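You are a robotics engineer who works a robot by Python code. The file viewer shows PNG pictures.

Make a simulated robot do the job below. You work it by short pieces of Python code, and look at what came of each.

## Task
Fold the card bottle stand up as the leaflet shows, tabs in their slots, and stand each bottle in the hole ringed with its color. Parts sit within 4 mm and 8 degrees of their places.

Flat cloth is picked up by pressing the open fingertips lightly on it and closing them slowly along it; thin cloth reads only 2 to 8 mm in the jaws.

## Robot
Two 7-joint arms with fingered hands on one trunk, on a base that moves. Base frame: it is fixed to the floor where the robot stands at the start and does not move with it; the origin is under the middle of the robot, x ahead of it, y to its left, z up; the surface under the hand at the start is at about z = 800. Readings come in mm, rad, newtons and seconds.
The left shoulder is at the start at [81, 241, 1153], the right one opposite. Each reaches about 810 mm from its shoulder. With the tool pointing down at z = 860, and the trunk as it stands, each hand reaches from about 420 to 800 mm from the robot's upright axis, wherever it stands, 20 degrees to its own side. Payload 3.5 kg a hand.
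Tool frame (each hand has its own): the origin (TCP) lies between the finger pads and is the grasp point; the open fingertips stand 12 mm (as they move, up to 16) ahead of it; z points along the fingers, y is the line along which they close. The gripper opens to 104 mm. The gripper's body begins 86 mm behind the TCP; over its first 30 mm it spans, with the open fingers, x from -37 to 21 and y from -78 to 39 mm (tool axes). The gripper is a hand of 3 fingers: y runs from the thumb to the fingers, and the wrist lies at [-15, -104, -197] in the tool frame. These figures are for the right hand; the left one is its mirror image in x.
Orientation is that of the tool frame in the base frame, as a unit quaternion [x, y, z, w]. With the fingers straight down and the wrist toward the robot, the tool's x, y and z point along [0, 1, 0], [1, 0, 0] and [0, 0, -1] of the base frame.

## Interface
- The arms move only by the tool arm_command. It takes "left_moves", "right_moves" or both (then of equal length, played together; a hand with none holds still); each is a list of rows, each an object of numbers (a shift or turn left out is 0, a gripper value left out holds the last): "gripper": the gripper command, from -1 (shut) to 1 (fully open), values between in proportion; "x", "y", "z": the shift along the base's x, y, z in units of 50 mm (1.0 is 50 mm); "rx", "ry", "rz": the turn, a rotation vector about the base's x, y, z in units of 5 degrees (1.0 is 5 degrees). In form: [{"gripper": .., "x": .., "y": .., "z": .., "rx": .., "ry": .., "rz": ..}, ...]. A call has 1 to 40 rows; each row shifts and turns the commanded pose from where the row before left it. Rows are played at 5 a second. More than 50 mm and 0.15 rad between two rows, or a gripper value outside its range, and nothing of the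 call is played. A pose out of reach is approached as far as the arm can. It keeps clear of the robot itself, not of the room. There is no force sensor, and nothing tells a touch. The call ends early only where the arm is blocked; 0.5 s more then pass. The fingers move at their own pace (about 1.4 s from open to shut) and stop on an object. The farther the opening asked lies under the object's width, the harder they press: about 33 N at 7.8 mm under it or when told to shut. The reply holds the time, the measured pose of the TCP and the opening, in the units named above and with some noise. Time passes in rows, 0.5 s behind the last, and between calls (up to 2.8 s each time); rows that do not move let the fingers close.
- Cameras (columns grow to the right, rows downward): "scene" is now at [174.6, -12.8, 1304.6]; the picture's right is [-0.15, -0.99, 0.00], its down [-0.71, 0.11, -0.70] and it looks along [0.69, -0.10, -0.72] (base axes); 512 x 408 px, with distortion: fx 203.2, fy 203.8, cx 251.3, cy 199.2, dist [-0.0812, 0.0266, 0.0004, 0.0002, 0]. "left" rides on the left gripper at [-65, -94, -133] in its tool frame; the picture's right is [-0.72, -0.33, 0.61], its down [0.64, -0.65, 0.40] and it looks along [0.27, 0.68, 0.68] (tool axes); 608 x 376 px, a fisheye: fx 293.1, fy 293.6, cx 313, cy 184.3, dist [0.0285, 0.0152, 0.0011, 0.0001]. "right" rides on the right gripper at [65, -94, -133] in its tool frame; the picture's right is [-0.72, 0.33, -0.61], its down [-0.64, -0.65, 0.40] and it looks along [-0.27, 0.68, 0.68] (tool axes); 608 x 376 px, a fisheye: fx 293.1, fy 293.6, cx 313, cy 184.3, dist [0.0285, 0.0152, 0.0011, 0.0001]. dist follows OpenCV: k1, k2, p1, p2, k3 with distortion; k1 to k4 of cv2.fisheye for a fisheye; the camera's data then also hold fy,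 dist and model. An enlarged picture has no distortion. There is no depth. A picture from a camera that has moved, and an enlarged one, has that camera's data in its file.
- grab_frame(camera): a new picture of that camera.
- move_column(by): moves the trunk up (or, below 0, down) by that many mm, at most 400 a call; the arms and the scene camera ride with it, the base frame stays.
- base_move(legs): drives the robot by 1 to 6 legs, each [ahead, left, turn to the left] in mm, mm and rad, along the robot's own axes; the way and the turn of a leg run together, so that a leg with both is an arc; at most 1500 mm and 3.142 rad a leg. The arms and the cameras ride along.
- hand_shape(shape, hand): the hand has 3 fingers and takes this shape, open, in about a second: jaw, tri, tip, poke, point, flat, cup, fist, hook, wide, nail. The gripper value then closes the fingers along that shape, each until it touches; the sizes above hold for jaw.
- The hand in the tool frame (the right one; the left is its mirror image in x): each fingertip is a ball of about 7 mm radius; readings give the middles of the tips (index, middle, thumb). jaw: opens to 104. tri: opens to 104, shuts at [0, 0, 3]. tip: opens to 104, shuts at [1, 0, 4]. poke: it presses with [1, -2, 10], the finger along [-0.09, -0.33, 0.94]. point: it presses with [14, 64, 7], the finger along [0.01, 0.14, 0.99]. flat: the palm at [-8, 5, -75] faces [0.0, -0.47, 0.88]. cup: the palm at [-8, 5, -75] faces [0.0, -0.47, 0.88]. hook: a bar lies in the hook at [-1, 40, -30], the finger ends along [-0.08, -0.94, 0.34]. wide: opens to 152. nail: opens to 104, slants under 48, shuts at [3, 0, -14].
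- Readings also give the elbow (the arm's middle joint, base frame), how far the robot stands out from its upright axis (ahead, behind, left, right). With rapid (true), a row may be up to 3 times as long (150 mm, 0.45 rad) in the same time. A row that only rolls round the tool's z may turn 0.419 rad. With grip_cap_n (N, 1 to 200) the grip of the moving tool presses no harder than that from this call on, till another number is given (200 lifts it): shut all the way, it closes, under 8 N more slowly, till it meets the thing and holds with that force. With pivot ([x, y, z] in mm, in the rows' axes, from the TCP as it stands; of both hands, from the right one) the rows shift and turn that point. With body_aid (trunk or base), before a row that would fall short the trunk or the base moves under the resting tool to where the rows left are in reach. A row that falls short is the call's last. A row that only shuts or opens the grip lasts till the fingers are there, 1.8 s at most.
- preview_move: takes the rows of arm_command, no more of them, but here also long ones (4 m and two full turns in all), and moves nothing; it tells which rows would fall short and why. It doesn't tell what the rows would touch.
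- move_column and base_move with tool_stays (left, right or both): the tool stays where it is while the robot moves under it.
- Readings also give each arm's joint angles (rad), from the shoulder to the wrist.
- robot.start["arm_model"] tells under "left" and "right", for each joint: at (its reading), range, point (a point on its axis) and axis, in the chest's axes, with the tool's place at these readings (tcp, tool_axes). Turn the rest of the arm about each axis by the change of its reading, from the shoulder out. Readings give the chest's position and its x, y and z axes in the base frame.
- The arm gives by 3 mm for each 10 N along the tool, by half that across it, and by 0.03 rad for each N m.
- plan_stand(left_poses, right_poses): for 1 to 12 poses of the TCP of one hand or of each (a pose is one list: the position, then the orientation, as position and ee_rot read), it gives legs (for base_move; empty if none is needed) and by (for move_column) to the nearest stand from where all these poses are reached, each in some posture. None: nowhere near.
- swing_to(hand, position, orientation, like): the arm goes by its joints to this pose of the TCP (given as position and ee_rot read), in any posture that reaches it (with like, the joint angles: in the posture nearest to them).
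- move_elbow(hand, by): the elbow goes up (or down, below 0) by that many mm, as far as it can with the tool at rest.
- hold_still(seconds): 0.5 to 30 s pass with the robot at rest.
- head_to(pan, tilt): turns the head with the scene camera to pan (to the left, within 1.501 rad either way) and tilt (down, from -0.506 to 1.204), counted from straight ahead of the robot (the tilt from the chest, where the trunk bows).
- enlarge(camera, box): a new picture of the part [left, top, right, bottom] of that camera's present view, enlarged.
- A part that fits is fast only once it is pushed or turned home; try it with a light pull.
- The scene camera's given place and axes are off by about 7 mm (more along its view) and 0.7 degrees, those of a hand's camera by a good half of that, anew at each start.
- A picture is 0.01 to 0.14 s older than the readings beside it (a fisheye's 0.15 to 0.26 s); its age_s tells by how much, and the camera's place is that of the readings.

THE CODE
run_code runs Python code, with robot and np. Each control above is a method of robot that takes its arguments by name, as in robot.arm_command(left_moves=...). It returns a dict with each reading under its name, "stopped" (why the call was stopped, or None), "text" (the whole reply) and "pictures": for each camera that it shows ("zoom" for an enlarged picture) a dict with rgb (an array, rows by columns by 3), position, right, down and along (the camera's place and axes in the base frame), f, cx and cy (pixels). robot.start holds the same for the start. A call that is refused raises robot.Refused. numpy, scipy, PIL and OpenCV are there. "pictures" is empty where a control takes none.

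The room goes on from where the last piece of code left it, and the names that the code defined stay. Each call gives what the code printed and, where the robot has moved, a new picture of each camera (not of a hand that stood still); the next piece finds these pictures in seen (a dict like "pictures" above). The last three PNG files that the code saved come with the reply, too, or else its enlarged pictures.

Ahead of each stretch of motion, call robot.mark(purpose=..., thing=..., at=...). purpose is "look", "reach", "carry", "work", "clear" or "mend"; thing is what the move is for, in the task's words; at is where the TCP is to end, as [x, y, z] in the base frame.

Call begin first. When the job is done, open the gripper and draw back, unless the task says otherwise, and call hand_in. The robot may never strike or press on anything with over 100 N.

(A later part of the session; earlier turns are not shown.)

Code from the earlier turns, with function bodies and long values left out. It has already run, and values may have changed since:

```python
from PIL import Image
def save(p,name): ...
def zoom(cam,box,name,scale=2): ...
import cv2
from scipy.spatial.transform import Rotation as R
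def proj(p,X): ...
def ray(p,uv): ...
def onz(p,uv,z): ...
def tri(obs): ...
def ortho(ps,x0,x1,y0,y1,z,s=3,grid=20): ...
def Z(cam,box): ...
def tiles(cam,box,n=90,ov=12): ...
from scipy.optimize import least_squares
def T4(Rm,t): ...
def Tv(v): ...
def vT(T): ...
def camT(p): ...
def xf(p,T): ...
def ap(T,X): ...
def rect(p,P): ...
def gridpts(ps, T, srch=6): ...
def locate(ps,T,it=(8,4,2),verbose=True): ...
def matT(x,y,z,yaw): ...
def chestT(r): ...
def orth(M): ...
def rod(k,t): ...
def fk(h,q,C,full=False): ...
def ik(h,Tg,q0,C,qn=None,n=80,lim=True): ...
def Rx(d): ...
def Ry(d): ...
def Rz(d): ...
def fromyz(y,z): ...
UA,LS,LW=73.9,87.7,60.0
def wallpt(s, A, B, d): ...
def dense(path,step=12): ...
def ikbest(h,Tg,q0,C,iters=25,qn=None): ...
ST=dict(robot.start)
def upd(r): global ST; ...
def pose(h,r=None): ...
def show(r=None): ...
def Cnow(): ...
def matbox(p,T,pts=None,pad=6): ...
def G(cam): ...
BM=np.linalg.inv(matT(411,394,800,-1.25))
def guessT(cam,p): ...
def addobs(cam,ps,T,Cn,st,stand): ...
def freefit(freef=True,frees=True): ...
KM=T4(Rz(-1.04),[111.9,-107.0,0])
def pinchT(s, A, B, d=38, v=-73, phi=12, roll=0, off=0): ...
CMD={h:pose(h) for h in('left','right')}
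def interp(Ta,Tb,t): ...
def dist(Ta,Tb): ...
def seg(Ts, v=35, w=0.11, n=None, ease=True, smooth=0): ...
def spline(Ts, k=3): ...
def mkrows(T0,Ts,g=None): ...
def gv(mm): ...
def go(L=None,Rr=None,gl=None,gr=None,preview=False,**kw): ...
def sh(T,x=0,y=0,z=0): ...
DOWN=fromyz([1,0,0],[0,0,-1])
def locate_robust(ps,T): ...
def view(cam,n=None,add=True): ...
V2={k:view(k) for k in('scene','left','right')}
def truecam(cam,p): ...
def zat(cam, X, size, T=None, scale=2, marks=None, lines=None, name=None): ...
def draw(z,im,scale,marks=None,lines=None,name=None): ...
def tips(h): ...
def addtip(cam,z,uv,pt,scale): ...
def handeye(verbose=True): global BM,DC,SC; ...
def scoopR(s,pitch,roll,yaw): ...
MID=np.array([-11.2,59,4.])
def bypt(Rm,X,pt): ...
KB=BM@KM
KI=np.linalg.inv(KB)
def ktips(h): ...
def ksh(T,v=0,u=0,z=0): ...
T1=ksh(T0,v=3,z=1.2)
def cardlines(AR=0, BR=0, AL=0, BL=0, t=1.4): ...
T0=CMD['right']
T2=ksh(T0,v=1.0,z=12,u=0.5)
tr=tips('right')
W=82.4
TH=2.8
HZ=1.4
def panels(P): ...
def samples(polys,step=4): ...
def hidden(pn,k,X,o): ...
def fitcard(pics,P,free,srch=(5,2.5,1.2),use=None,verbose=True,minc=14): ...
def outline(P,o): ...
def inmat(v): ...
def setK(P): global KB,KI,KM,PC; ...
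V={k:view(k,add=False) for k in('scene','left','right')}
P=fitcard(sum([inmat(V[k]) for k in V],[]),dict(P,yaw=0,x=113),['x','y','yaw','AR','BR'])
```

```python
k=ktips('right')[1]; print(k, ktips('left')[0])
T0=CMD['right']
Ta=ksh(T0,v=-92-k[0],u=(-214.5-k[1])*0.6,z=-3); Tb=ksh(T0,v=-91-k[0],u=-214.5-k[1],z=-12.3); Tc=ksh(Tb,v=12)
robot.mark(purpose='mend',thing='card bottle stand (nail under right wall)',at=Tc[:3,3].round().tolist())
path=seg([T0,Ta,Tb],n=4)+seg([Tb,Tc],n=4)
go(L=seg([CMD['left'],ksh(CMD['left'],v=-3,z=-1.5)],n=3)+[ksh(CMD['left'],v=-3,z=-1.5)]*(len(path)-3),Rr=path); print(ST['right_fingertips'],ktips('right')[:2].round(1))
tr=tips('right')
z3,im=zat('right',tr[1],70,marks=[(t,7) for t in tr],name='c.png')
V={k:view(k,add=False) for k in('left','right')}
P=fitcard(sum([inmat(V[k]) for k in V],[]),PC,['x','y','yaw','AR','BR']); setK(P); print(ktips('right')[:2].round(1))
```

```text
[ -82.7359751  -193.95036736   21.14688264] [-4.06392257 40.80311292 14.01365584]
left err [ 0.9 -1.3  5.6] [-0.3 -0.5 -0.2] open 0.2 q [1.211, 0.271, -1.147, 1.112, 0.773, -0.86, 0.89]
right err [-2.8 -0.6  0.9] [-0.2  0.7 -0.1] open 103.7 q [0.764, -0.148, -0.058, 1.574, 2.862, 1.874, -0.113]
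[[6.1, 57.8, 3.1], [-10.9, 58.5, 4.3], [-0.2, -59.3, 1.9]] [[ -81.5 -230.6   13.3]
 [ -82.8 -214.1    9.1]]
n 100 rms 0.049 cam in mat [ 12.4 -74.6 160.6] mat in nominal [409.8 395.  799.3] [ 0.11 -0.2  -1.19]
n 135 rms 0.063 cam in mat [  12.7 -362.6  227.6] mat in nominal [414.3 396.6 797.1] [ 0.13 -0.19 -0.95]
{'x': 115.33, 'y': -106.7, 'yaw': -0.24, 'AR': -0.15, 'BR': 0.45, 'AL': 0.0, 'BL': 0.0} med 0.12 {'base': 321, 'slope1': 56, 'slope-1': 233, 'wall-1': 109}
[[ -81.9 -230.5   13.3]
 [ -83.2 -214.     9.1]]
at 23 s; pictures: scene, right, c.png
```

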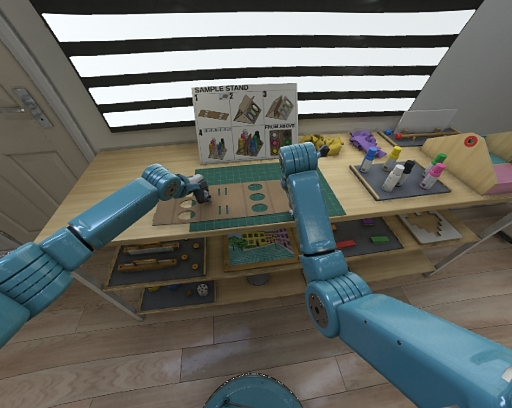

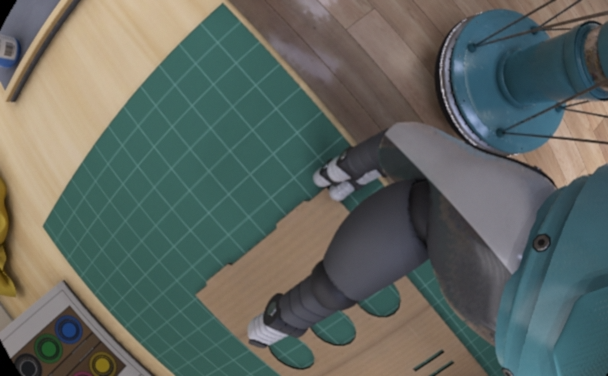

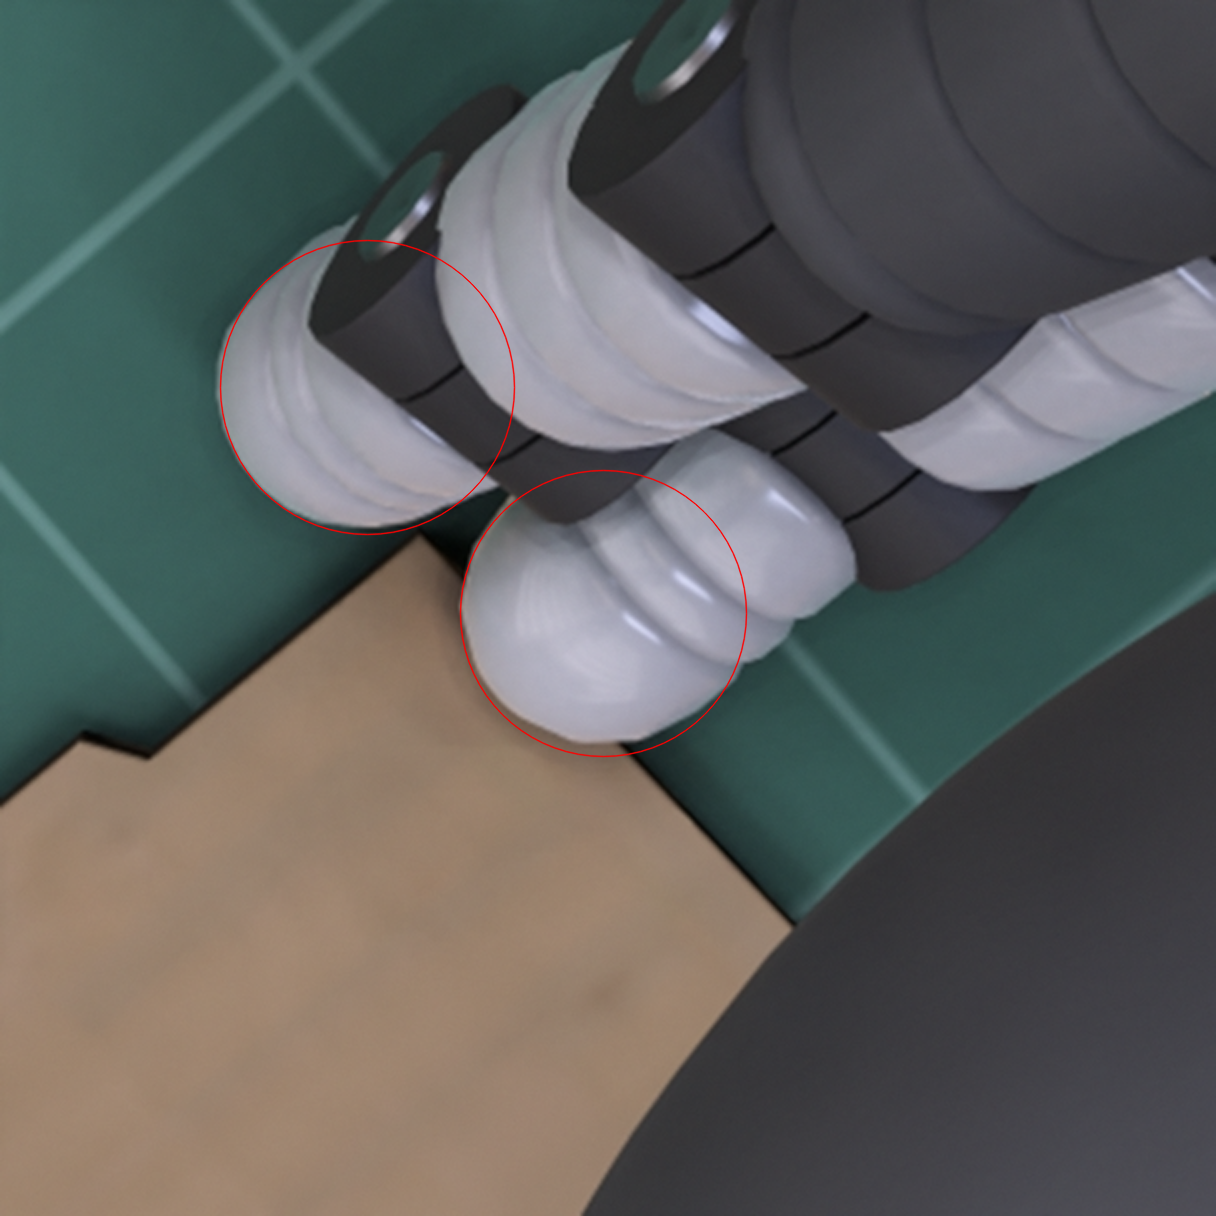

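```python
def arc(T,s,dA,A0=0,rollfrac=1.0,pt=None):
    # turn pose about crease A; rollfrac<1 keeps part of the hand's attitude while the point pt follows the arc
    Tk=KI@T; c=np.array([0,s*UA,HZ]); X=ap(Tk,pt if pt is not None else [0,0,0]); X2=c+Rx(s*dA)@(X-c)
    return KB@bypt(Rx(s*dA*rollfrac)@Tk[:3,:3],X2,pt if pt is not None else np.zeros(3))
NAIL=MID+np.array([0,5.7,8.5])
T0=CMD['right']; print(ap(KI@pose('right'),NAIL))
path=[ksh(arc(T0,-1,a,rollfrac=0.5,pt=NAIL),v=min(1,a/2)*0.8) for a in(0.6,1.6,3,4.6,6.2,7.4,8)]
robot.mark(purpose='work',thing='card bottle stand (lift right side)',at=path[-1][:3,3].round().tolist())
go(Rr=path); print(ST['right_fingertips'],ktips('right')[:2].round(1))
tr=tips('right')
z3,im=zat('right',tr[1],70,marks=[(t,7) for t in tr],name='c.png')
V={k:view(k,add=False) for k in('left','right')}
z3,im=zat('left',ap(KB,[-20,-170,0]),200,T=V['left']['T'],lines=cardlines(AR=7.5),name='a.png')
```

```text
[ -80.10263813 -215.08281796   -0.66824764]
right err [-1.5  0.8  0.8] [0.1 0.1 0.1] open 104.2 q [0.801, -0.124, -0.147, 1.569, 2.854, 1.918, -0.065]
[[6.1, 57.8, 3.1], [-10.9, 58.5, 4.3], [-0.2, -59.3, 1.9]] [[ -79.3 -227.    33.4]
 [ -80.5 -210.8   28.2]]
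n 99 rms 0.062 cam in mat [ 13.6 -74.5 159.3] mat in nominal [411.7 393.8 801. ] [ 0.13 -0.19 -1.28]
n 127 rms 0.053 cam in mat [  15.  -347.5  246.1] mat in nominal [411.3 399.8 798.7] [-0.09 -0.1  -0.9 ]
at 25 s; pictures: scene, right, c.png, a.png
```

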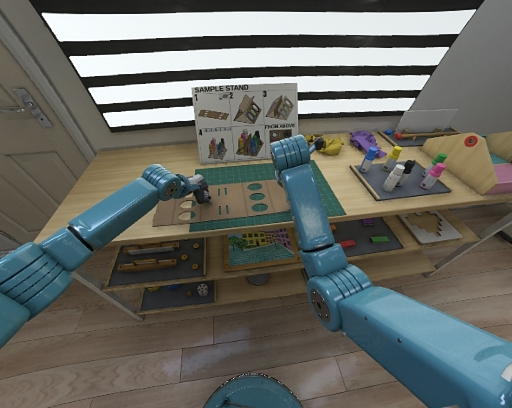

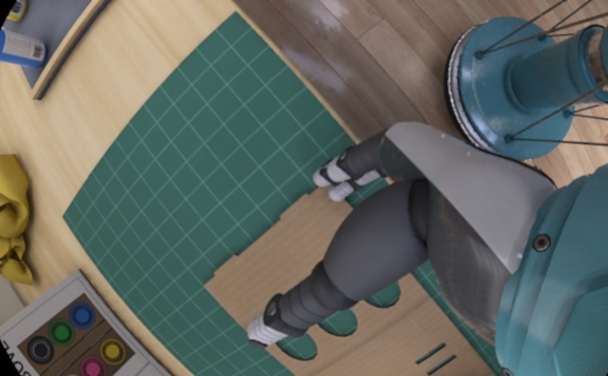

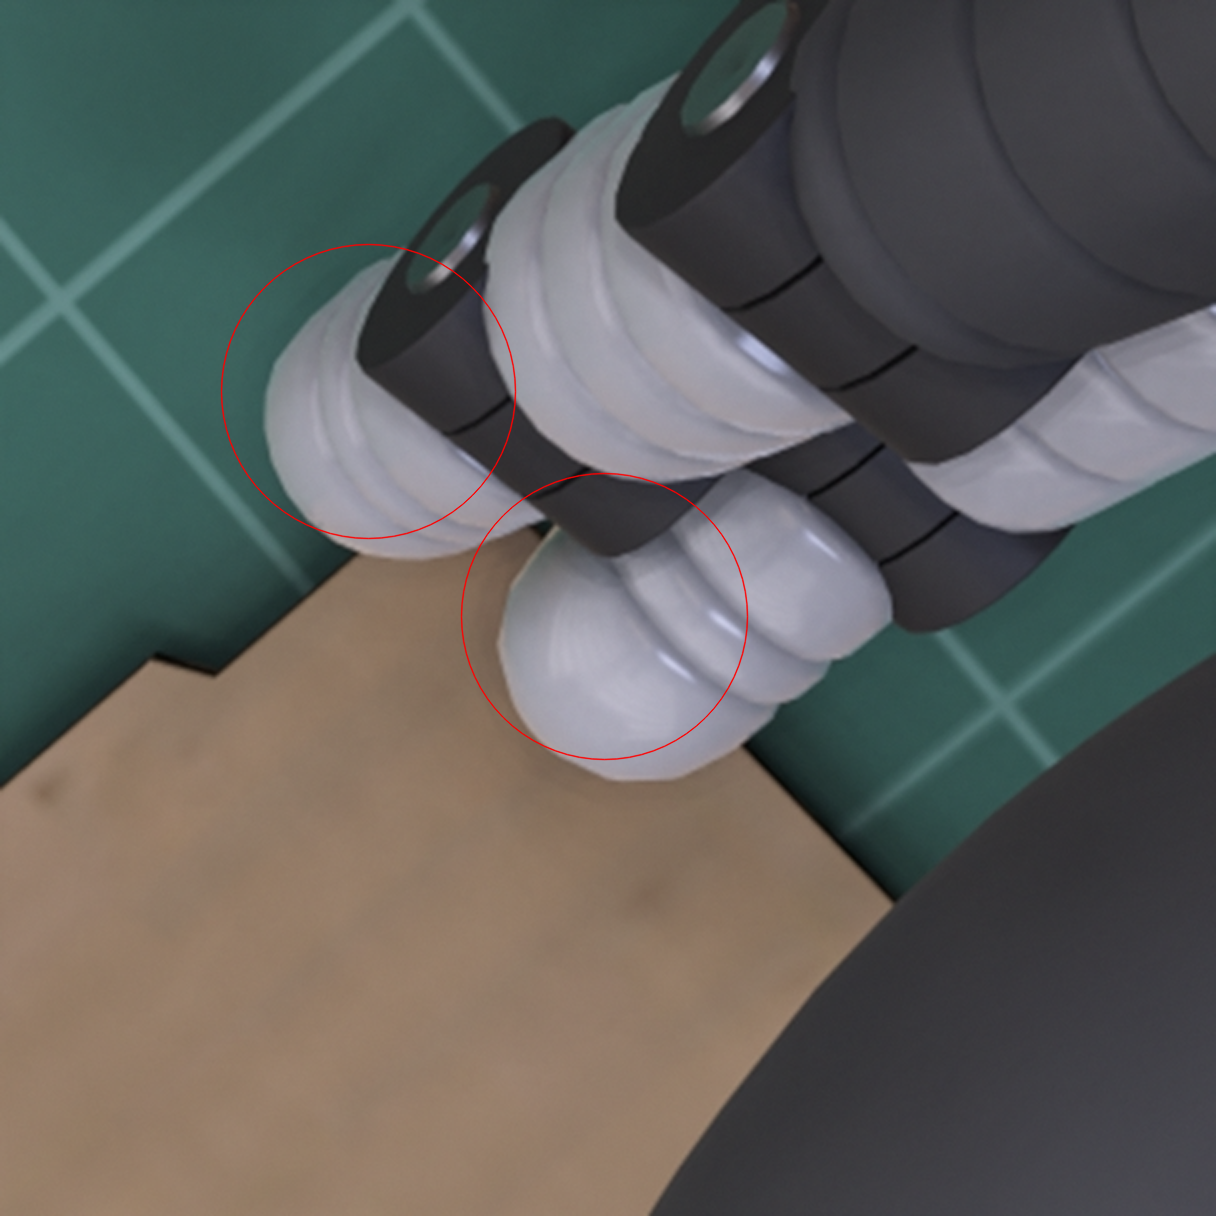

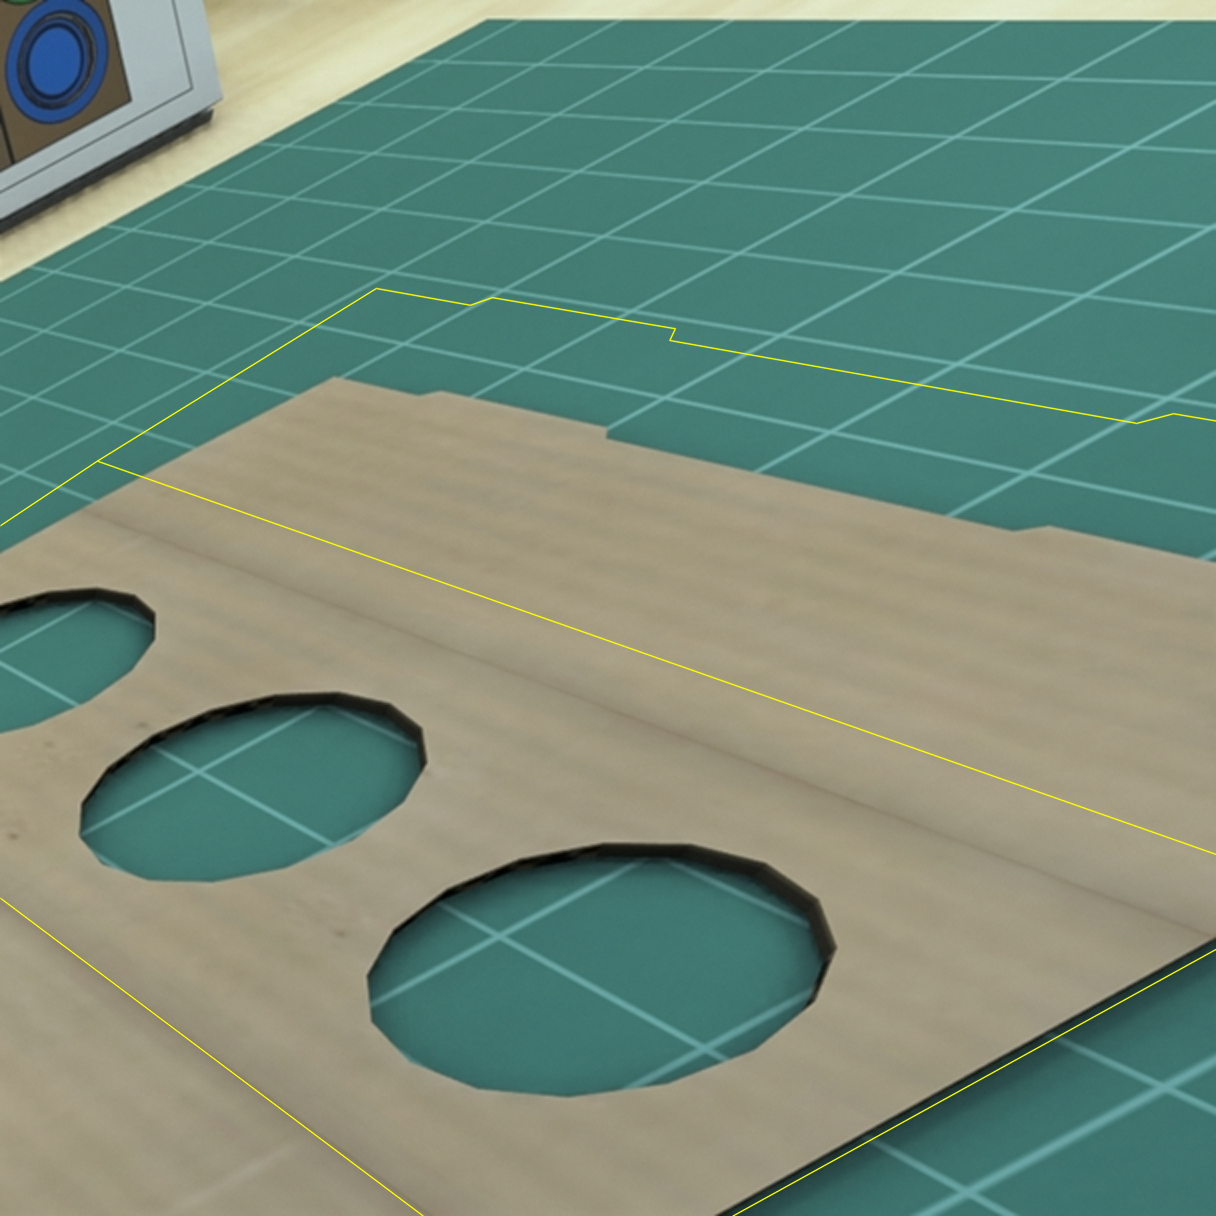

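```python
V['scene']=view('scene',add=False)
P=fitcard(sum([inmat(V[k]) for k in V],[]),PC,['x','y','yaw','AR','BR']); setK(P); print(ktips('right')[:2].round(1))
for k in V: fitcard(inmat(V[k]),PC,['x','y','yaw','AR','BR'])
z3,im=zat('scene',ap(KB,[-80,-150,0]),50,T=V['scene']['T'],name='a.png')
```

```text
n 88 rms 0.072 cam in mat [-375.2 -138.6  496.5] mat in nominal [396.8 410.1 804.8] [ 0.01  0.47 -0.63]
{'x': 114.68, 'y': -106.5, 'yaw': 0.7, 'AR': 0.45, 'BR': 0.35, 'AL': 0.0, 'BL': 0.0} med 0.1 {'base': 559, 'slope1': 169, 'slope-1': 503, 'wall-1': 169}
[[ -82.3 -225.9   33.4]
 [ -83.3 -209.7   28.2]]
{'x': 114.76, 'y': -106.47, 'yaw': 0.68, 'AR': 0.46, 'BR': 0.37, 'AL': 0.0, 'BL': 0.0} med 0.11 {'base': 199, 'slope1': 32, 'slope-1': 163, 'wall-1': 30}
{'x': 114.6, 'y': -106.56, 'yaw': 0.71, 'AR': 0.24, 'BR': 1.03, 'AL': 0.0, 'BL': 0.0} med 0.13 {'wall-1': 87, 'base': 115, 'slope-1': 75, 'slope1': 24}
{'x': 114.68, 'y': -106.49, 'yaw': 0.73, 'AR': 0.41, 'BR': 0.45, 'AL': 0.0, 'BL': 0.0} med 0.01 {'base': 243, 'slope-1': 266, 'wall-1': 56, 'slope1': 115}
at 25 s; pictures: a.png
```

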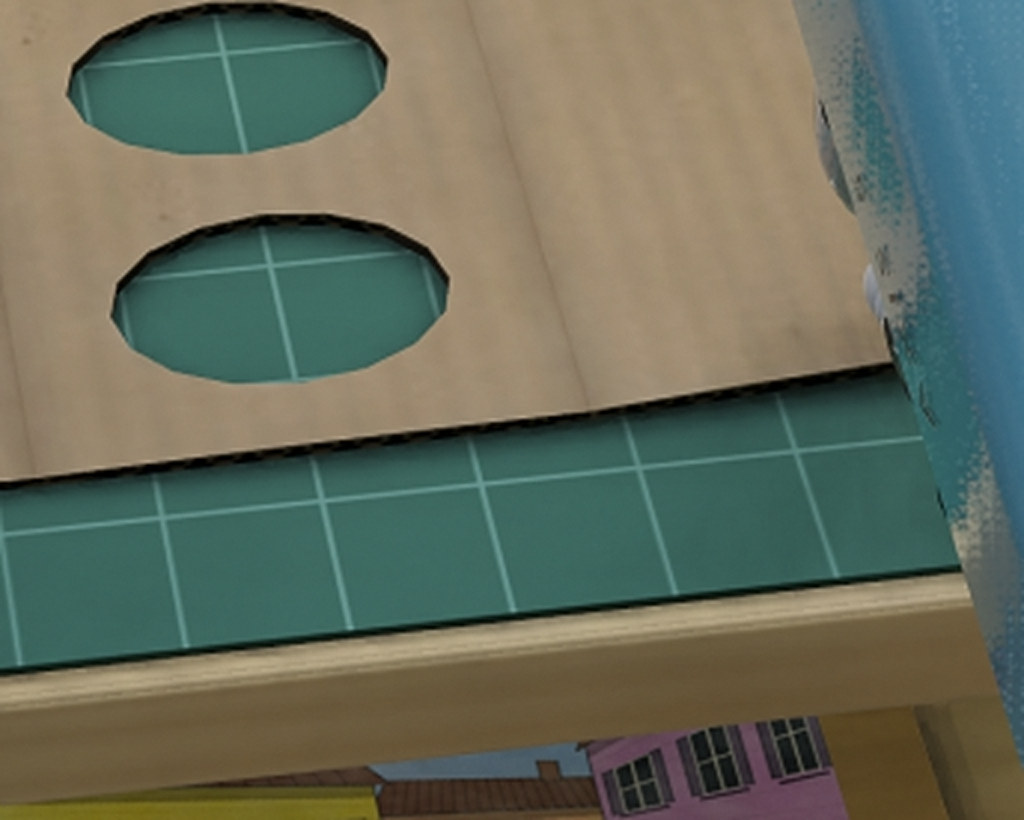

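```python
KD=BM@T4(Rz(PC['yaw']),[48,PC['y'],0])       # card after the slide
PRE=KD@pinchT(-1,0,0,d=40,phi=5,roll=22,v=-73-36); PRE[2,3]+=26
W1=KB@bypt(scoopR(-1,22,17,0),[-170,-200,36],MID)
pr=seg(spline([CMD['right'],W1,PRE]),v=28,w=0.1)
for T in pr: print(ap(np.linalg.inv(BM)@T,MID).round(0),end=' ')
RH=Rz(-60)@DOWN
HF=KB@bypt(RH,[22,45,42],np.array([-12,105,-19.]))
pl=seg(spline([CMD['left'],ksh(CMD['left'],z=35),HF]),v=30,w=0.125)
n=max(len(pl),len(pr)); pl=seg(spline([CMD['left'],ksh(CMD['left'],z=35),HF]),v=30,w=0.125,n=n); pr=seg(spline([CMD['right'],W1,PRE]),v=28,w=0.1,n=n)
print(n,[round(float((KI@T)[2,3])) for T in pl])
r=go(L=pl,Rr=pr,preview=True)
```

```text
[  25. -317.   28.] [   5. -315.   30.] [ -18. -313.   31.] [ -39. -311.   28.] [ -50. -312.   17.] [ -54. -315.    1.] [ -55. -318.  -15.] [ -55. -320.  -27.] [ -55. -321.  -32.] 12 [22, 36, 38, 37, 36, 34, 32, 30, 27, 25, 24, 23]
every row is in reach
left fingertips at the last pose, as now bent (base frame): [[503.0, 428.0, 821.0], [511.0, 436.0, 870.0], [499.0, 428.0, 864.0]]
right fingertips at the last pose, as now bent (base frame): [[350.0, 60.0, 775.0], [349.0, 75.0, 768.0], [348.0, 109.0, 882.0]]
at 25 s; pictures: scene
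```

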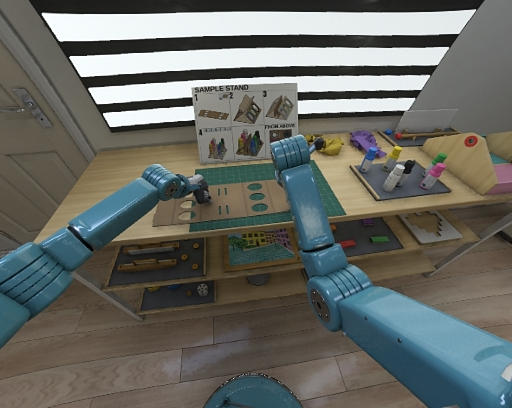

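```python
HF=ksh(HF,z=12); pl=seg(spline([CMD['left'],ksh(CMD['left'],z=35),HF]),v=30,w=0.125,n=n)
robot.mark(purpose='mend',thing='card bottle stand (hold base panel with the pads)',at=HF[:3,3].round().tolist())
go(L=pl,Rr=pr)
upd(robot.hand_shape(shape='flat',hand='left')); print(ST['left_fingertips'],ST['left_opening'],ktips('left').round(1))
V={k:view(k) for k in('scene','left')}
P=fitcard(sum([inmat(V[k]) for k in V],[]),PC,['x','y','yaw','AR','BR','AL','BL']); setK(P)
z3,im=zat('scene',tips('left')[0],70,T=V['scene']['T'],marks=[(t,7) for t in tips('left')],name='a.png')
```

```text
left err [ 2.5 -1.  -0.3] [ 0.1  0.1 -0.1] open 0.2 q [1.332, 0.358, -1.079, 0.86, 1.496, -1.066, -0.768]
right err [-0.1 -0.4 -0.6] [ 0.3  0.1 -0. ] open 104.2 q [0.026, 0.241, -0.454, 2.164, 2.669, 1.208, 0.281]
[[-8.5, 93.0, -21.4], [10.6, 100.4, -12.1], [-44.5, 53.1, -45.8]] 96.1 [[ 20.3  56.4  56.8]
 [ 40.5  59.6  47.4]
 [-30.8  72.9  81.4]]
n 188 rms 0.072 cam in mat [-375.1 -138.7  497.1] mat in nominal [396.9 410.  804.7] [ 0.01  0.47 -0.63]
n 87 rms 0.037 cam in mat [ -8.7  82.5 166.9] mat in nominal [410.9 396.  800.8] [-0.06 -0.09 -1.3 ]
{'x': 114.69, 'y': -106.57, 'yaw': 0.73, 'AR': 0.36, 'BR': 0.61, 'AL': -0.06, 'BL': 0.0} med 0.04 {'base': 433, 'slope-1': 369, 'wall-1': 161, 'slope1': 234}
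at 29 s; pictures: scene, right, left, a.png
```

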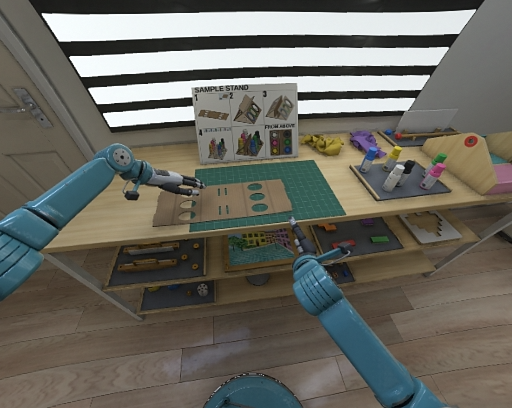

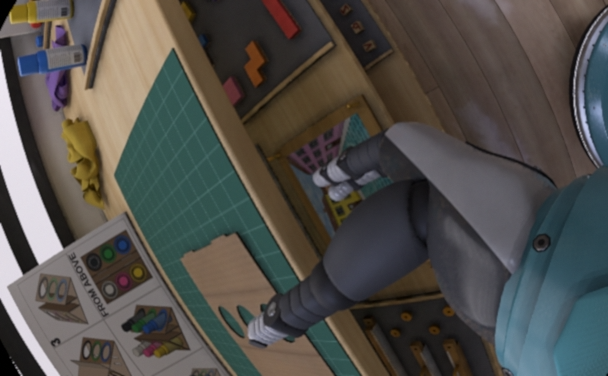

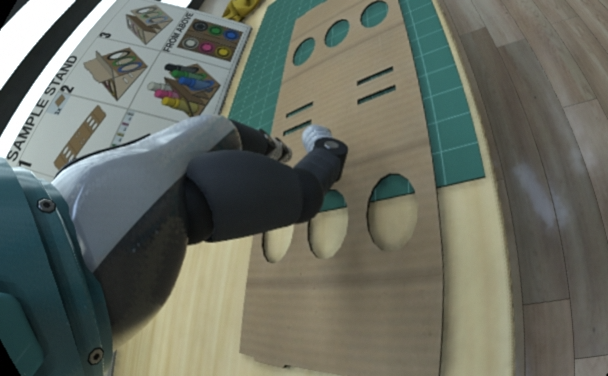

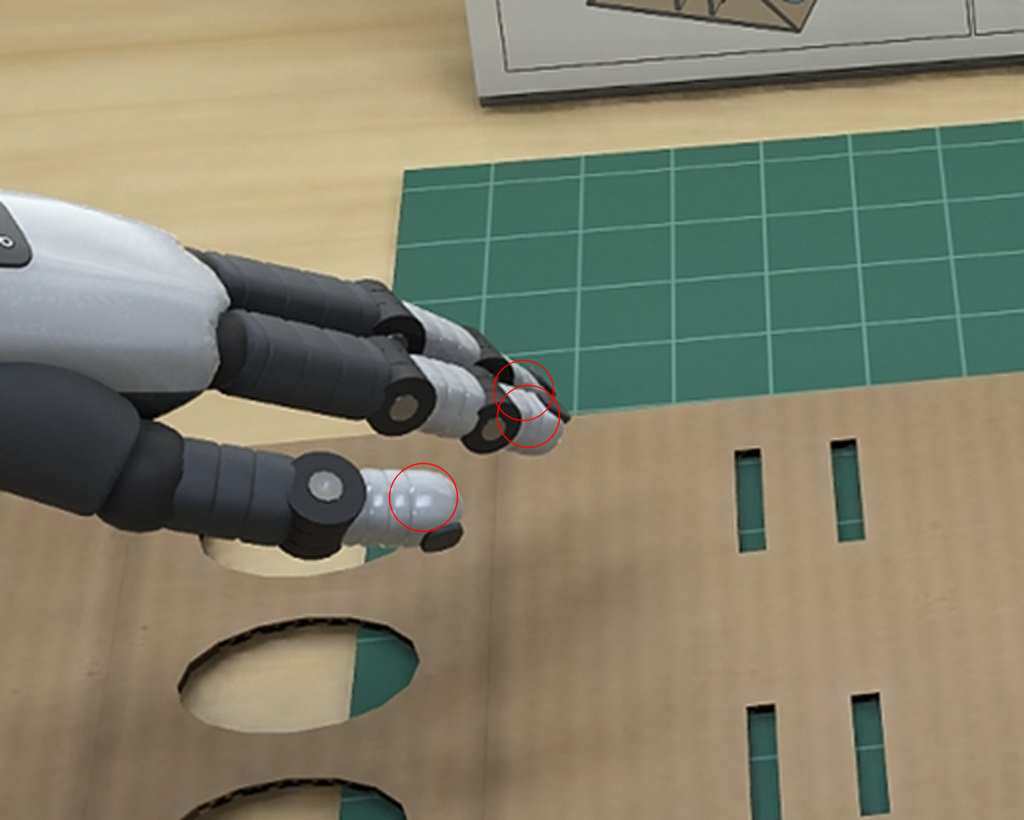

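```python
def holdR(h,yawdeg,b=0.15):
    t=np.array(FLAT[h]); d=t[1]-t[0]; d/=np.linalg.norm(d)
    n=np.array([0,b,1.]); n[0]=-(n[1]*d[1]+n[2]*d[2])/d[0]; n/=np.linalg.norm(n)
    f=np.array([0,1,0.]); f-=n*(f@n); f/=np.linalg.norm(f)
    A=np.stack([np.cross(f,n),f,n],1)
    return Rz(yawdeg)@DOWN@A.T
FLAT={'left':[list(t) for t in ST['left_fingertips']]}; FLAT['right']=[[-t[0],t[1],t[2]] for t in FLAT['left']]
FM={h:np.mean(FLAT[h][:2],0) for h in FLAT}
RH=holdR('left',-62); HOLD=KB@bypt(RH,[20,42,TH+7],FM['left'])
print(ap(KI@HOLD,FLAT['left']+[[-65,-94,-133],[15,-104,-197]]).round(0))
bias=pose('left')[:3,3]-CMD['left'][:3,3]; print(bias)
HOLD=sh(HOLD,-1.2,1,1)
robot.mark(purpose='reach',thing='card bottle stand (base panel)',at=HOLD[:3,3].round().tolist())
H1=sh(HOLD,z=-6)
go(L=seg([CMD['left'],sh(HOLD,z=7)],v=20,w=0.12)+[sh(HOLD,z=0),sh(HOLD,z=-4),H1]); print(ST['left_fingertips'],ktips('left').round(1))
ex=BM[:3,0]
robot.mark(purpose='work',thing='card bottle stand (slide to table edge)',at=(H1[:3,3]-67*ex).round().tolist())
go(L=seg([H1,sh(H1,*(-25*ex))],n=4)); print(ST['left_fingertips'],ktips('left').round(1))
V=dict(scene=view('scene',add=False))
Image.fromarray(ortho(inmat(V['scene']),-60,320,-510,130,2.8,s=2,grid=25)).save('o.png')
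```

```text
[[   9.   40.   10.]
 [  31.   44.   10.]
 [ -48.   54.   19.]
 [-165.  147.  105.]
 [-129.  164.  200.]]
[ 1.21569765 -0.62743069  0.79405706]
left err [ 0.4 -1.5  2.3] [-0.5 -0.2 -0.2] open 96.1 q [1.276, 0.45, -1.332, 1.299, 0.86, -0.843, -0.353]
[[-9.6, 97.2, -25.7], [11.0, 105.6, -18.9], [-41.1, 56.6, -46.9]] [[  7.1  34.2  10.8]
 [ 30.1  36.4  13.6]
 [-44.9  51.9  19.3]]
left err [ 2.1 -1.5  2.1] [-0.7 -0.4  0. ] open 96.1 q [1.244, 0.508, -1.328, 1.44, 0.787, -0.885, -0.257]
[[-10.9, 96.8, -25.2], [11.0, 105.6, -18.9], [-41.1, 56.6, -46.9]] [[-16.7  34.7  10. ]
 [  7.3  37.   13.9]
 [-67.8  52.2  19.2]]
n 206 rms 0.073 cam in mat [-375.4 -138.9  497.2] mat in nominal [396.9 410.  804.7] [ 0.    0.48 -0.64]
at 32 s; pictures: scene, left, o.png
```

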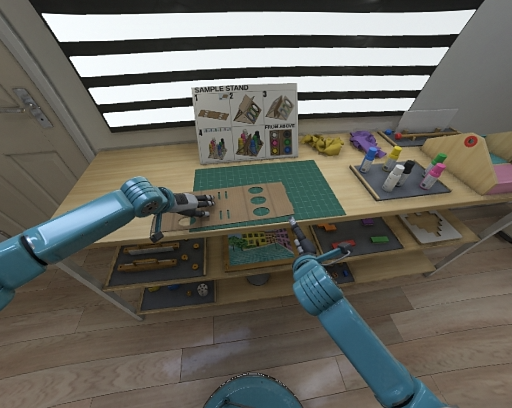

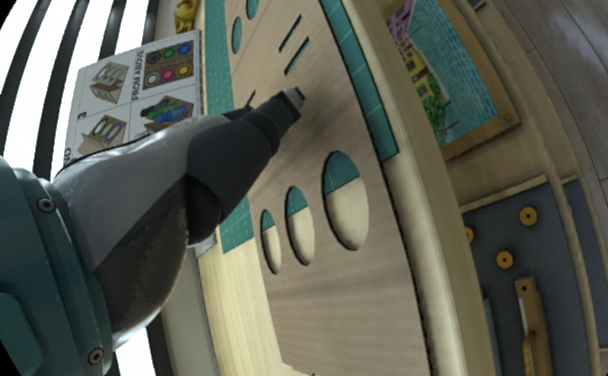

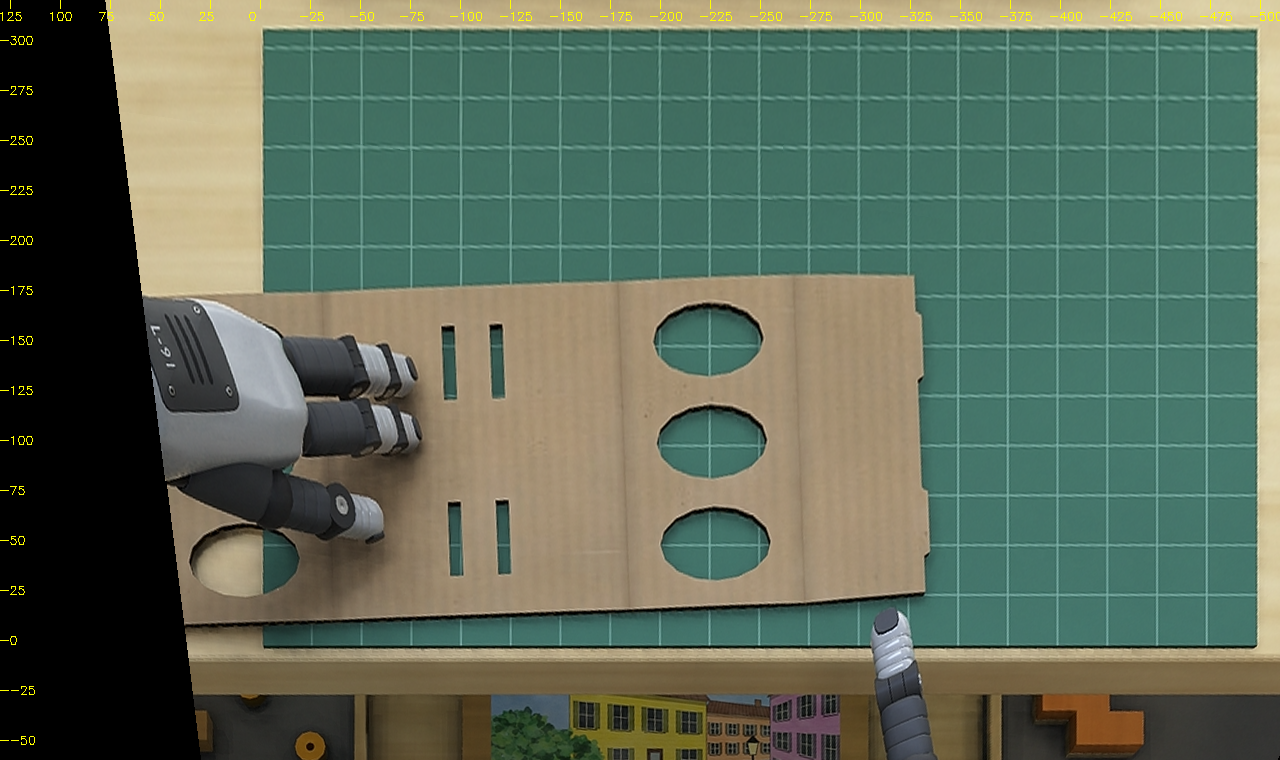

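```python
FLAT={'left':[[-9.6,96.6,-24.6],[11.0,105.6,-18.9],[-41.1,56.6,-46.9]]}; FLAT['right']=[[-t[0],t[1],t[2]] for t in FLAT['left']]; FM={h:np.mean(FLAT[h][:2],0) for h in FLAT}
P=fitcard(inmat(V['scene']),dict(PC,x=95,yaw=2.1),['x','y','yaw']); setK(P)
def turn(T,Rm,c): c=np.array(c,float); return T4(Rm@T[:3,:3],c+Rm@(T[:3,3]-c))
T0=CMD['left']; tl=ap(T0,FLAT['left']); print(ap(KI,tl).round(1))
d=tl[1]-tl[0]; ax=np.cross([0,0,1.],d); ax/=np.linalg.norm(ax); ang=np.arcsin(d[2]/np.linalg.norm(d))
T1=sh(turn(T0,R.from_rotvec(ax*ang).as_matrix(),tl[0]),z=-1); print(np.degrees(ang),ap(KI@T1,FLAT['left']).round(1))
cen=KB[:3,3]; T2=sh(turn(T1,Rz(-2.6),cen),*(-(PC['x']-47)*ex))
go(L=seg([T0,T1],n=2)+seg([T1,T2],n=7)); print(ST['left_fingertips'],ktips('left').round(1))
V={k:view(k,add=False) for k in('scene','left','right')}
Image.fromarray(ortho(inmat(V['scene']),-60,320,-510,130,2.8,s=2,grid=25)).save('o.png')
```

```text
{'x': 95.07, 'y': -107.85, 'yaw': 1.94, 'AR': 0.36, 'BR': 0.61, 'AL': -0.06, 'BL': 0.0} med 0.01 {'base': 233, 'slope-1': 261, 'wall-1': 120, 'slope1': 91}
[[  2.7  38.    6.6]
 [ 25.6  38.9  10.2]
 [-49.1  55.6  16.3]]
9.021841826217921 [[  2.7  38.    5.6]
 [ 25.9  38.9   5.6]
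 [-46.9  55.7  23.2]]
left err [ 2.  -2.4  2.6] [-0.9 -0.6  0.7] open 96.1 q [1.278, 0.564, -1.344, 1.532, 0.976, -0.988, -0.298]
[[-12.1, 94.8, -24.6], [11.0, 105.6, -18.9], [-41.1, 56.6, -46.9]] [[-43.3  38.2   9.4]
 [-17.2  37.5  10.2]
 [-89.6  56.9  26.8]]
n 243 rms 0.075 cam in mat [-375.  -138.9  496.1] mat in nominal [396.9 410.  804.7] [ 0.01  0.48 -0.64]
n 70 rms 0.044 cam in mat [-100.1   46.6  122.8] mat in nominal [410.7 395.2 801.2] [-0.09  0.03 -1.51]
n 163 rms 0.045 cam in mat [-189.1 -348.   144.7] mat in nominal [414.8 397.  800.1] [-0.09 -0.15 -0.87]
at 35 s; pictures: scene, left, o.png
```

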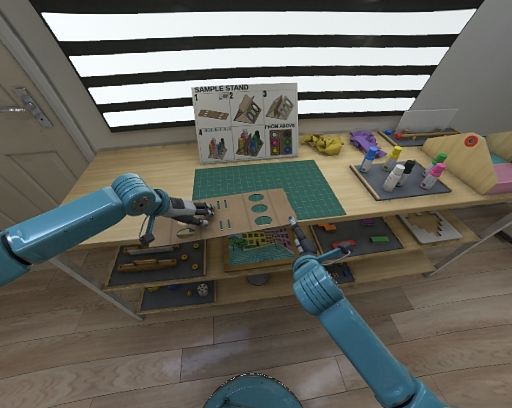

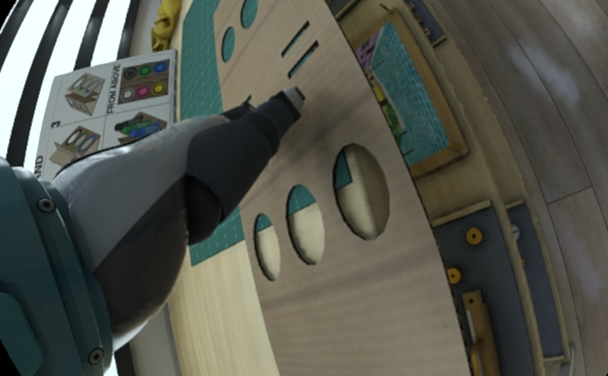

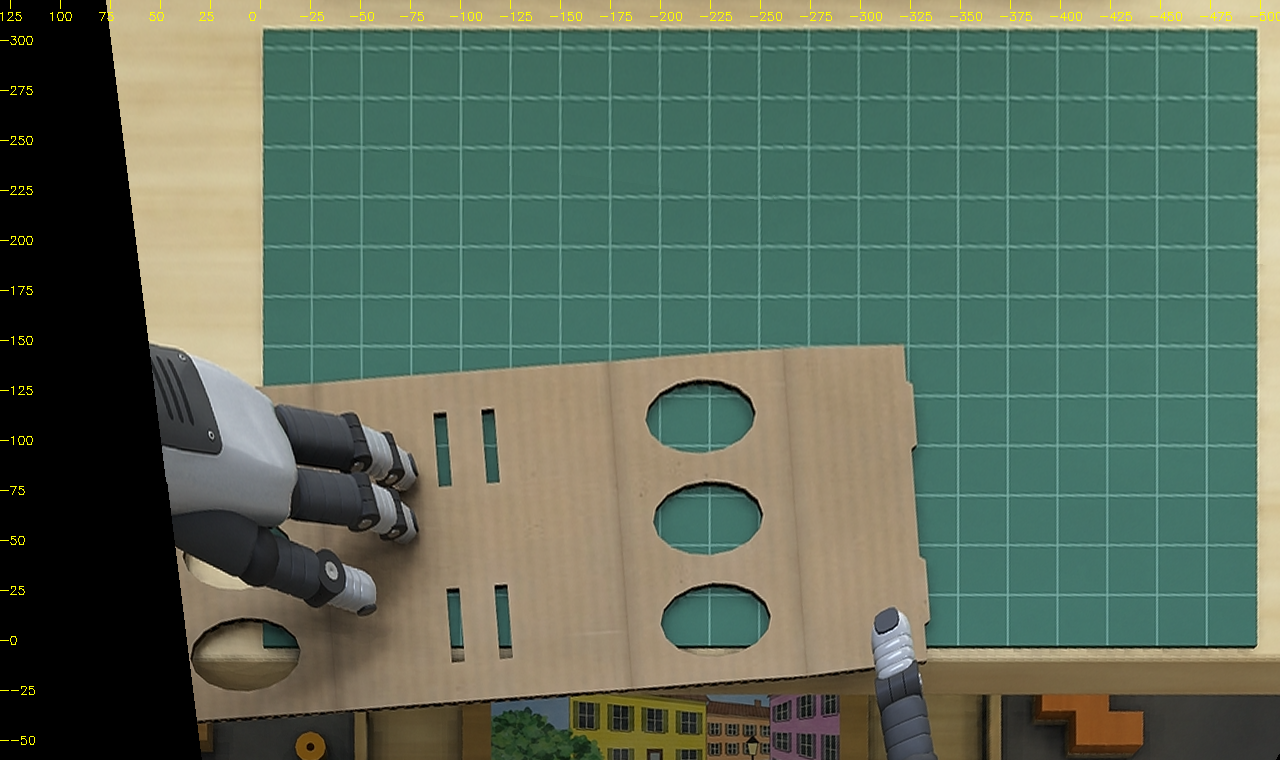

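```python
P=fitcard(inmat(V['scene'])+inmat(V['right']),dict(PC,x=52,y=-107,yaw=4.2),['x','y','yaw']); setK(P); print(ktips('left').round(1))
T0=CMD['left']; tl=ap(T0,FLAT['left']); d=tl[1]-tl[0]; ax=np.cross([0,0,1.],d); ax/=np.linalg.norm(ax)
T1=sh(turn(T0,R.from_rotvec(ax*np.radians(3)).as_matrix(),tl[0]),z=-1); c=tl[:2].mean(0)
T1=turn(T1,Rz(-8),c); T2=sh(turn(T1,Rz(-4),c),*(-13*ex))
robot.mark(purpose='work',thing='card bottle stand (slide to table edge)',at=T2[:3,3].round().tolist())
go(L=seg([T0,T1],n=2)+seg([T1,T2],n=4)); print(ST['left_fingertips'])
V={k:view(k,add=False) for k in('scene',)}
Image.fromarray(ortho(inmat(V['scene']),-80,220,-410,130,2.8,s=2,grid=25)).save('o.png')
P=fitcard(inmat(V['scene']),dict(PC,x=PC['x']-13,yaw=PC['yaw']-1.5),['x','y','yaw'],srch=(8,4,2,1.2)); setK(P); print(ktips('left').round(1))
```

```text
{'x': 52.37, 'y': -106.26, 'yaw': 4.15, 'AR': 0.36, 'BR': 0.61, 'AL': -0.06, 'BL': 0.0} med 0.26 {'base': 240, 'slope-1': 310, 'wall-1': 205, 'slope1': 62}
[[  0.7  35.2   9.4]
 [ 26.8  33.4  10.2]
 [-44.9  55.7  26.8]]
left err [ 2.1 -2.1  4. ] [-1.2 -0.8  0.5] open 96.1 q [1.306, 0.55, -1.326, 1.403, 1.237, -0.984, -0.696]
[[-11.4, 96.9, -24.4], [9.5, 107.4, -21.6], [-41.1, 56.6, -46.9]]
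n 260 rms 0.075 cam in mat [-375.  -138.7  496. ] mat in nominal [396.9 410.1 804.8] [ 0.01  0.48 -0.63]
{'x': 42.16, 'y': -106.51, 'yaw': 3.3, 'AR': 0.36, 'BR': 0.61, 'AL': -0.06, 'BL': 0.0} med 0.02 {'base': 225, 'slope-1': 241, 'wall-1': 100, 'slope1': 68}
[[ -1.2  36.7   9.9]
 [ 21.   29.2  11.6]
 [-42.1  67.6  29.6]]
at 36 s; pictures: scene, left, o.png
```

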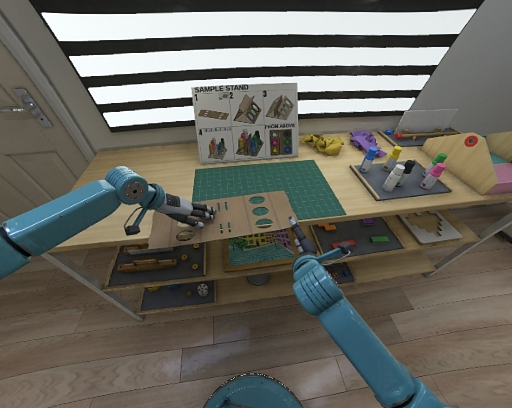

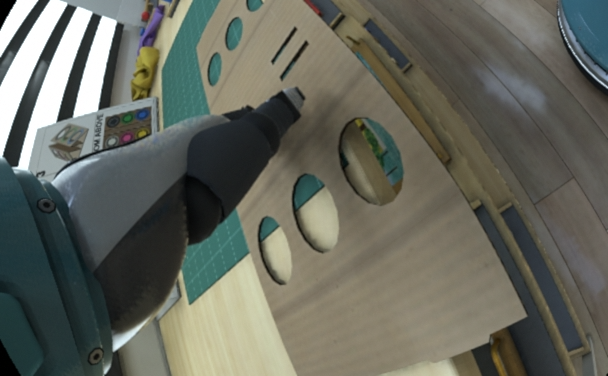

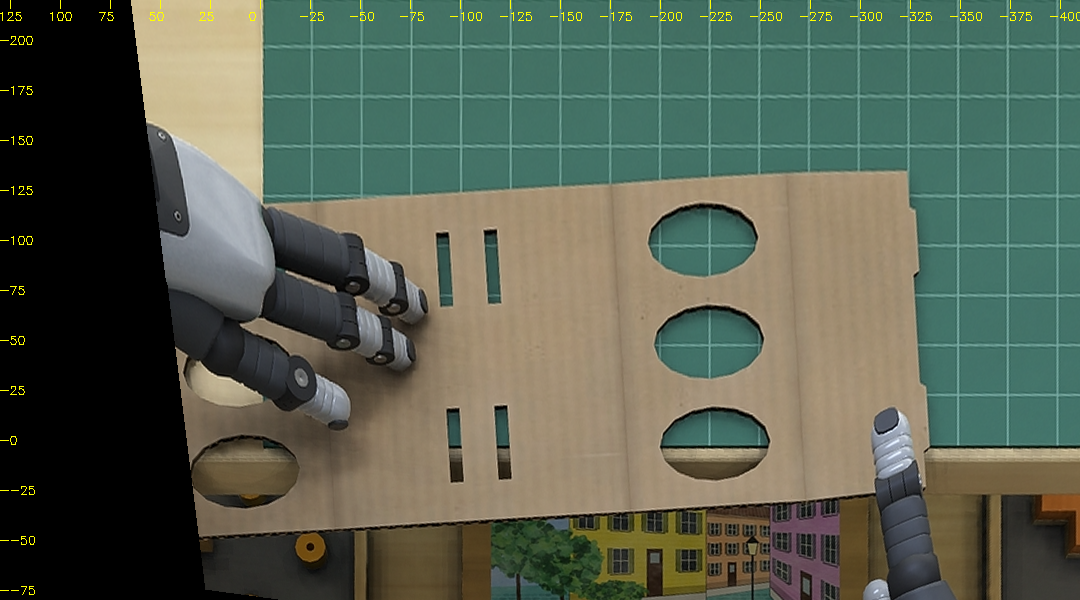

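```python
from scipy.interpolate import PchipInterpolator
def AB_from_tip(ut,zt,d=62.8):
    # tab tip at distance ut from the centre (own side positive), height zt
    x=ut-UA; z=zt-HZ; r2=x*x+z*z; B=np.arccos((r2-LS**2-d**2)/(2*LS*d)); A=np.arctan2(z,x)-np.arctan2(d*np.sin(B),LS+d*np.cos(B))
    return np.degrees(A)%360,np.degrees(B)
knots=np.array([(5,13),(30,35),(58,68),(82,100),AB_from_tip(12.5,42),AB_from_tip(12,25),AB_from_tip(12,12),AB_from_tip(12,0.6)])
print(knots.round(1))
Aof=PchipInterpolator(knots.sum(1),knots[:,0])
def foldT(s,w,d=40,v=-75,phi=5,**k): A=float(Aof(w)); return KB@pinchT(s,A,w-A,d=d,v=v,phi=phi,**k)
G0=KB@pinchT(-1,0,0,d=40,phi=5,roll=18,v=-79); G0=ksh(G0,z=4)
print(ap(np.linalg.inv(BM)@G0,[[6,20,7],[-11,20,7],[0,-20,6]]).round(1), ap(np.linalg.inv(BM)@CMD['right'],[[6,58,7],[-11,59,7],[0,-59,6]]).round(1))
appr=seg([CMD['right'],G0],n=5)
full=appr+[foldT(-1,w) for w in np.linspace(18,270,34)]
r=go(Rr=full,preview=True)
```

```text
[[  5.   13. ]
 [ 30.   35. ]
 [ 58.   68. ]
 [ 82.  100. ]
 [101.8 124.4]
 [113.6 131.1]
 [124.6 134.3]
 [135.  135.1]]
[[ -17.  -323.2  -12. ]
 [ -19.4 -307.2  -17.2]
 [ -19.5 -305.3   24.3]] [[ -50.7 -336.   -24.4]
 [ -52.4 -320.7  -31.6]
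 [ -52.8 -286.8   81.9]]
every row is in reach
right fingertips at the last pose, as now bent (base frame): [[378.0, 331.0, 817.0], [377.0, 332.0, 834.0], [381.0, 214.0, 823.0]]
at 36 s; pictures: scene
```

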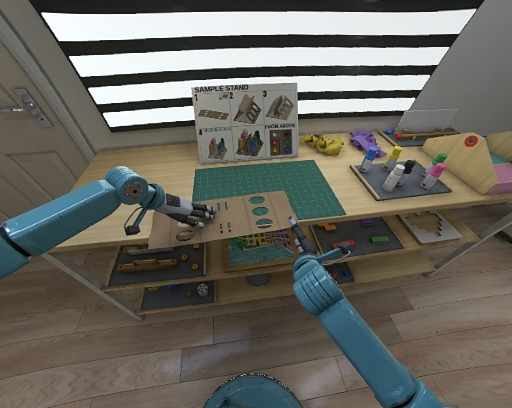

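```python
F18=foldT(-1,18)
robot.mark(purpose='reach',thing='card bottle stand (right wall)',at=F18[:3,3].round().tolist())
p1=appr+seg([G0,F18],n=3)+[F18]
go(Rr=p1,gr=[gv(26)]*7+[-1,-1],grip_cap_n=24); print(ST['right_fingertips'],ktips('right').round(1))
def look(cams=('scene','left','right'),P0=None,free=('x','y','yaw','AR','BR'),srch=(8,4,2,1.2),size=260,cen=None,save=True):
    global V
    V={}
    for k in cams:
        V[k]=view(k,add=False)
        # extra tiles over the raised panels
        pts=np.concatenate([ap(T,[[a,b,0] for a in(-W,0,W) for b in(d0,d1)]) for nm,T,pl,(d0,d1) in panels(P0 or PC)])
        box=matbox(V[k]['p'],V[k]['T'],pts,pad=14)
        V[k]['cs']=[xf(p,V[k]['T']) for p in tiles(k,box,n=80 if k=='scene' else 190)] if box else []
    P=fitcard(sum([V[k]['cs'] for k in V if V[k]['ok']],[]),P0 or PC,list(free),srch=srch); setK(P)
    if save: shots(cams,size,cen)
    return P
def shots(cams,size=260,cen=None,ov=True):
    for k in cams:
        o=ap(V[k]['T'],V[k]['p']['position']); X=ap(KB,cen if cen is not None else [-20,0,40]); dd=np.linalg.norm(ap(BM,o)-X)
        try: zat(k,X,min(size/dd*V[k]['p']['f'],370),T=V[k]['T'],lines=[ap(BM,l) for l in outline(PC,o)] if ov else None,name='v_%s.png'%k)
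        except Exception as e: print(k,e)
if 0.5<ST['right_opening']<9:
    p2=[foldT(-1,w) for w in(22,28,35,42,49,56,62,65)]
    robot.mark(purpose='work',thing='card bottle stand (fold right side)',at=foldT(-1,270)[:3,3].round().tolist())
    go(Rr=p2); print(ST['right_fingertips'])
    look(P0=dict(PC,AR=30,BR=35),cen=[-20,-120,40])
```

```text
right err [-0.1 -0.9  0.1] [-0.  -0.1 -0.1] open 15.1 q [0.124, 0.262, -0.41, 2.063, 2.822, 1.134, 0.269]
[[6.4, 16.6, 3.6], [-10.7, 11.1, 3.4], [1.7, -16.6, 2.2]] [[ -71.  -211.1    7.6]
 [ -72.7 -193.2    7.6]
 [ -72.8 -196.5   37.7]]
at 39 s; pictures: scene, right, left
```

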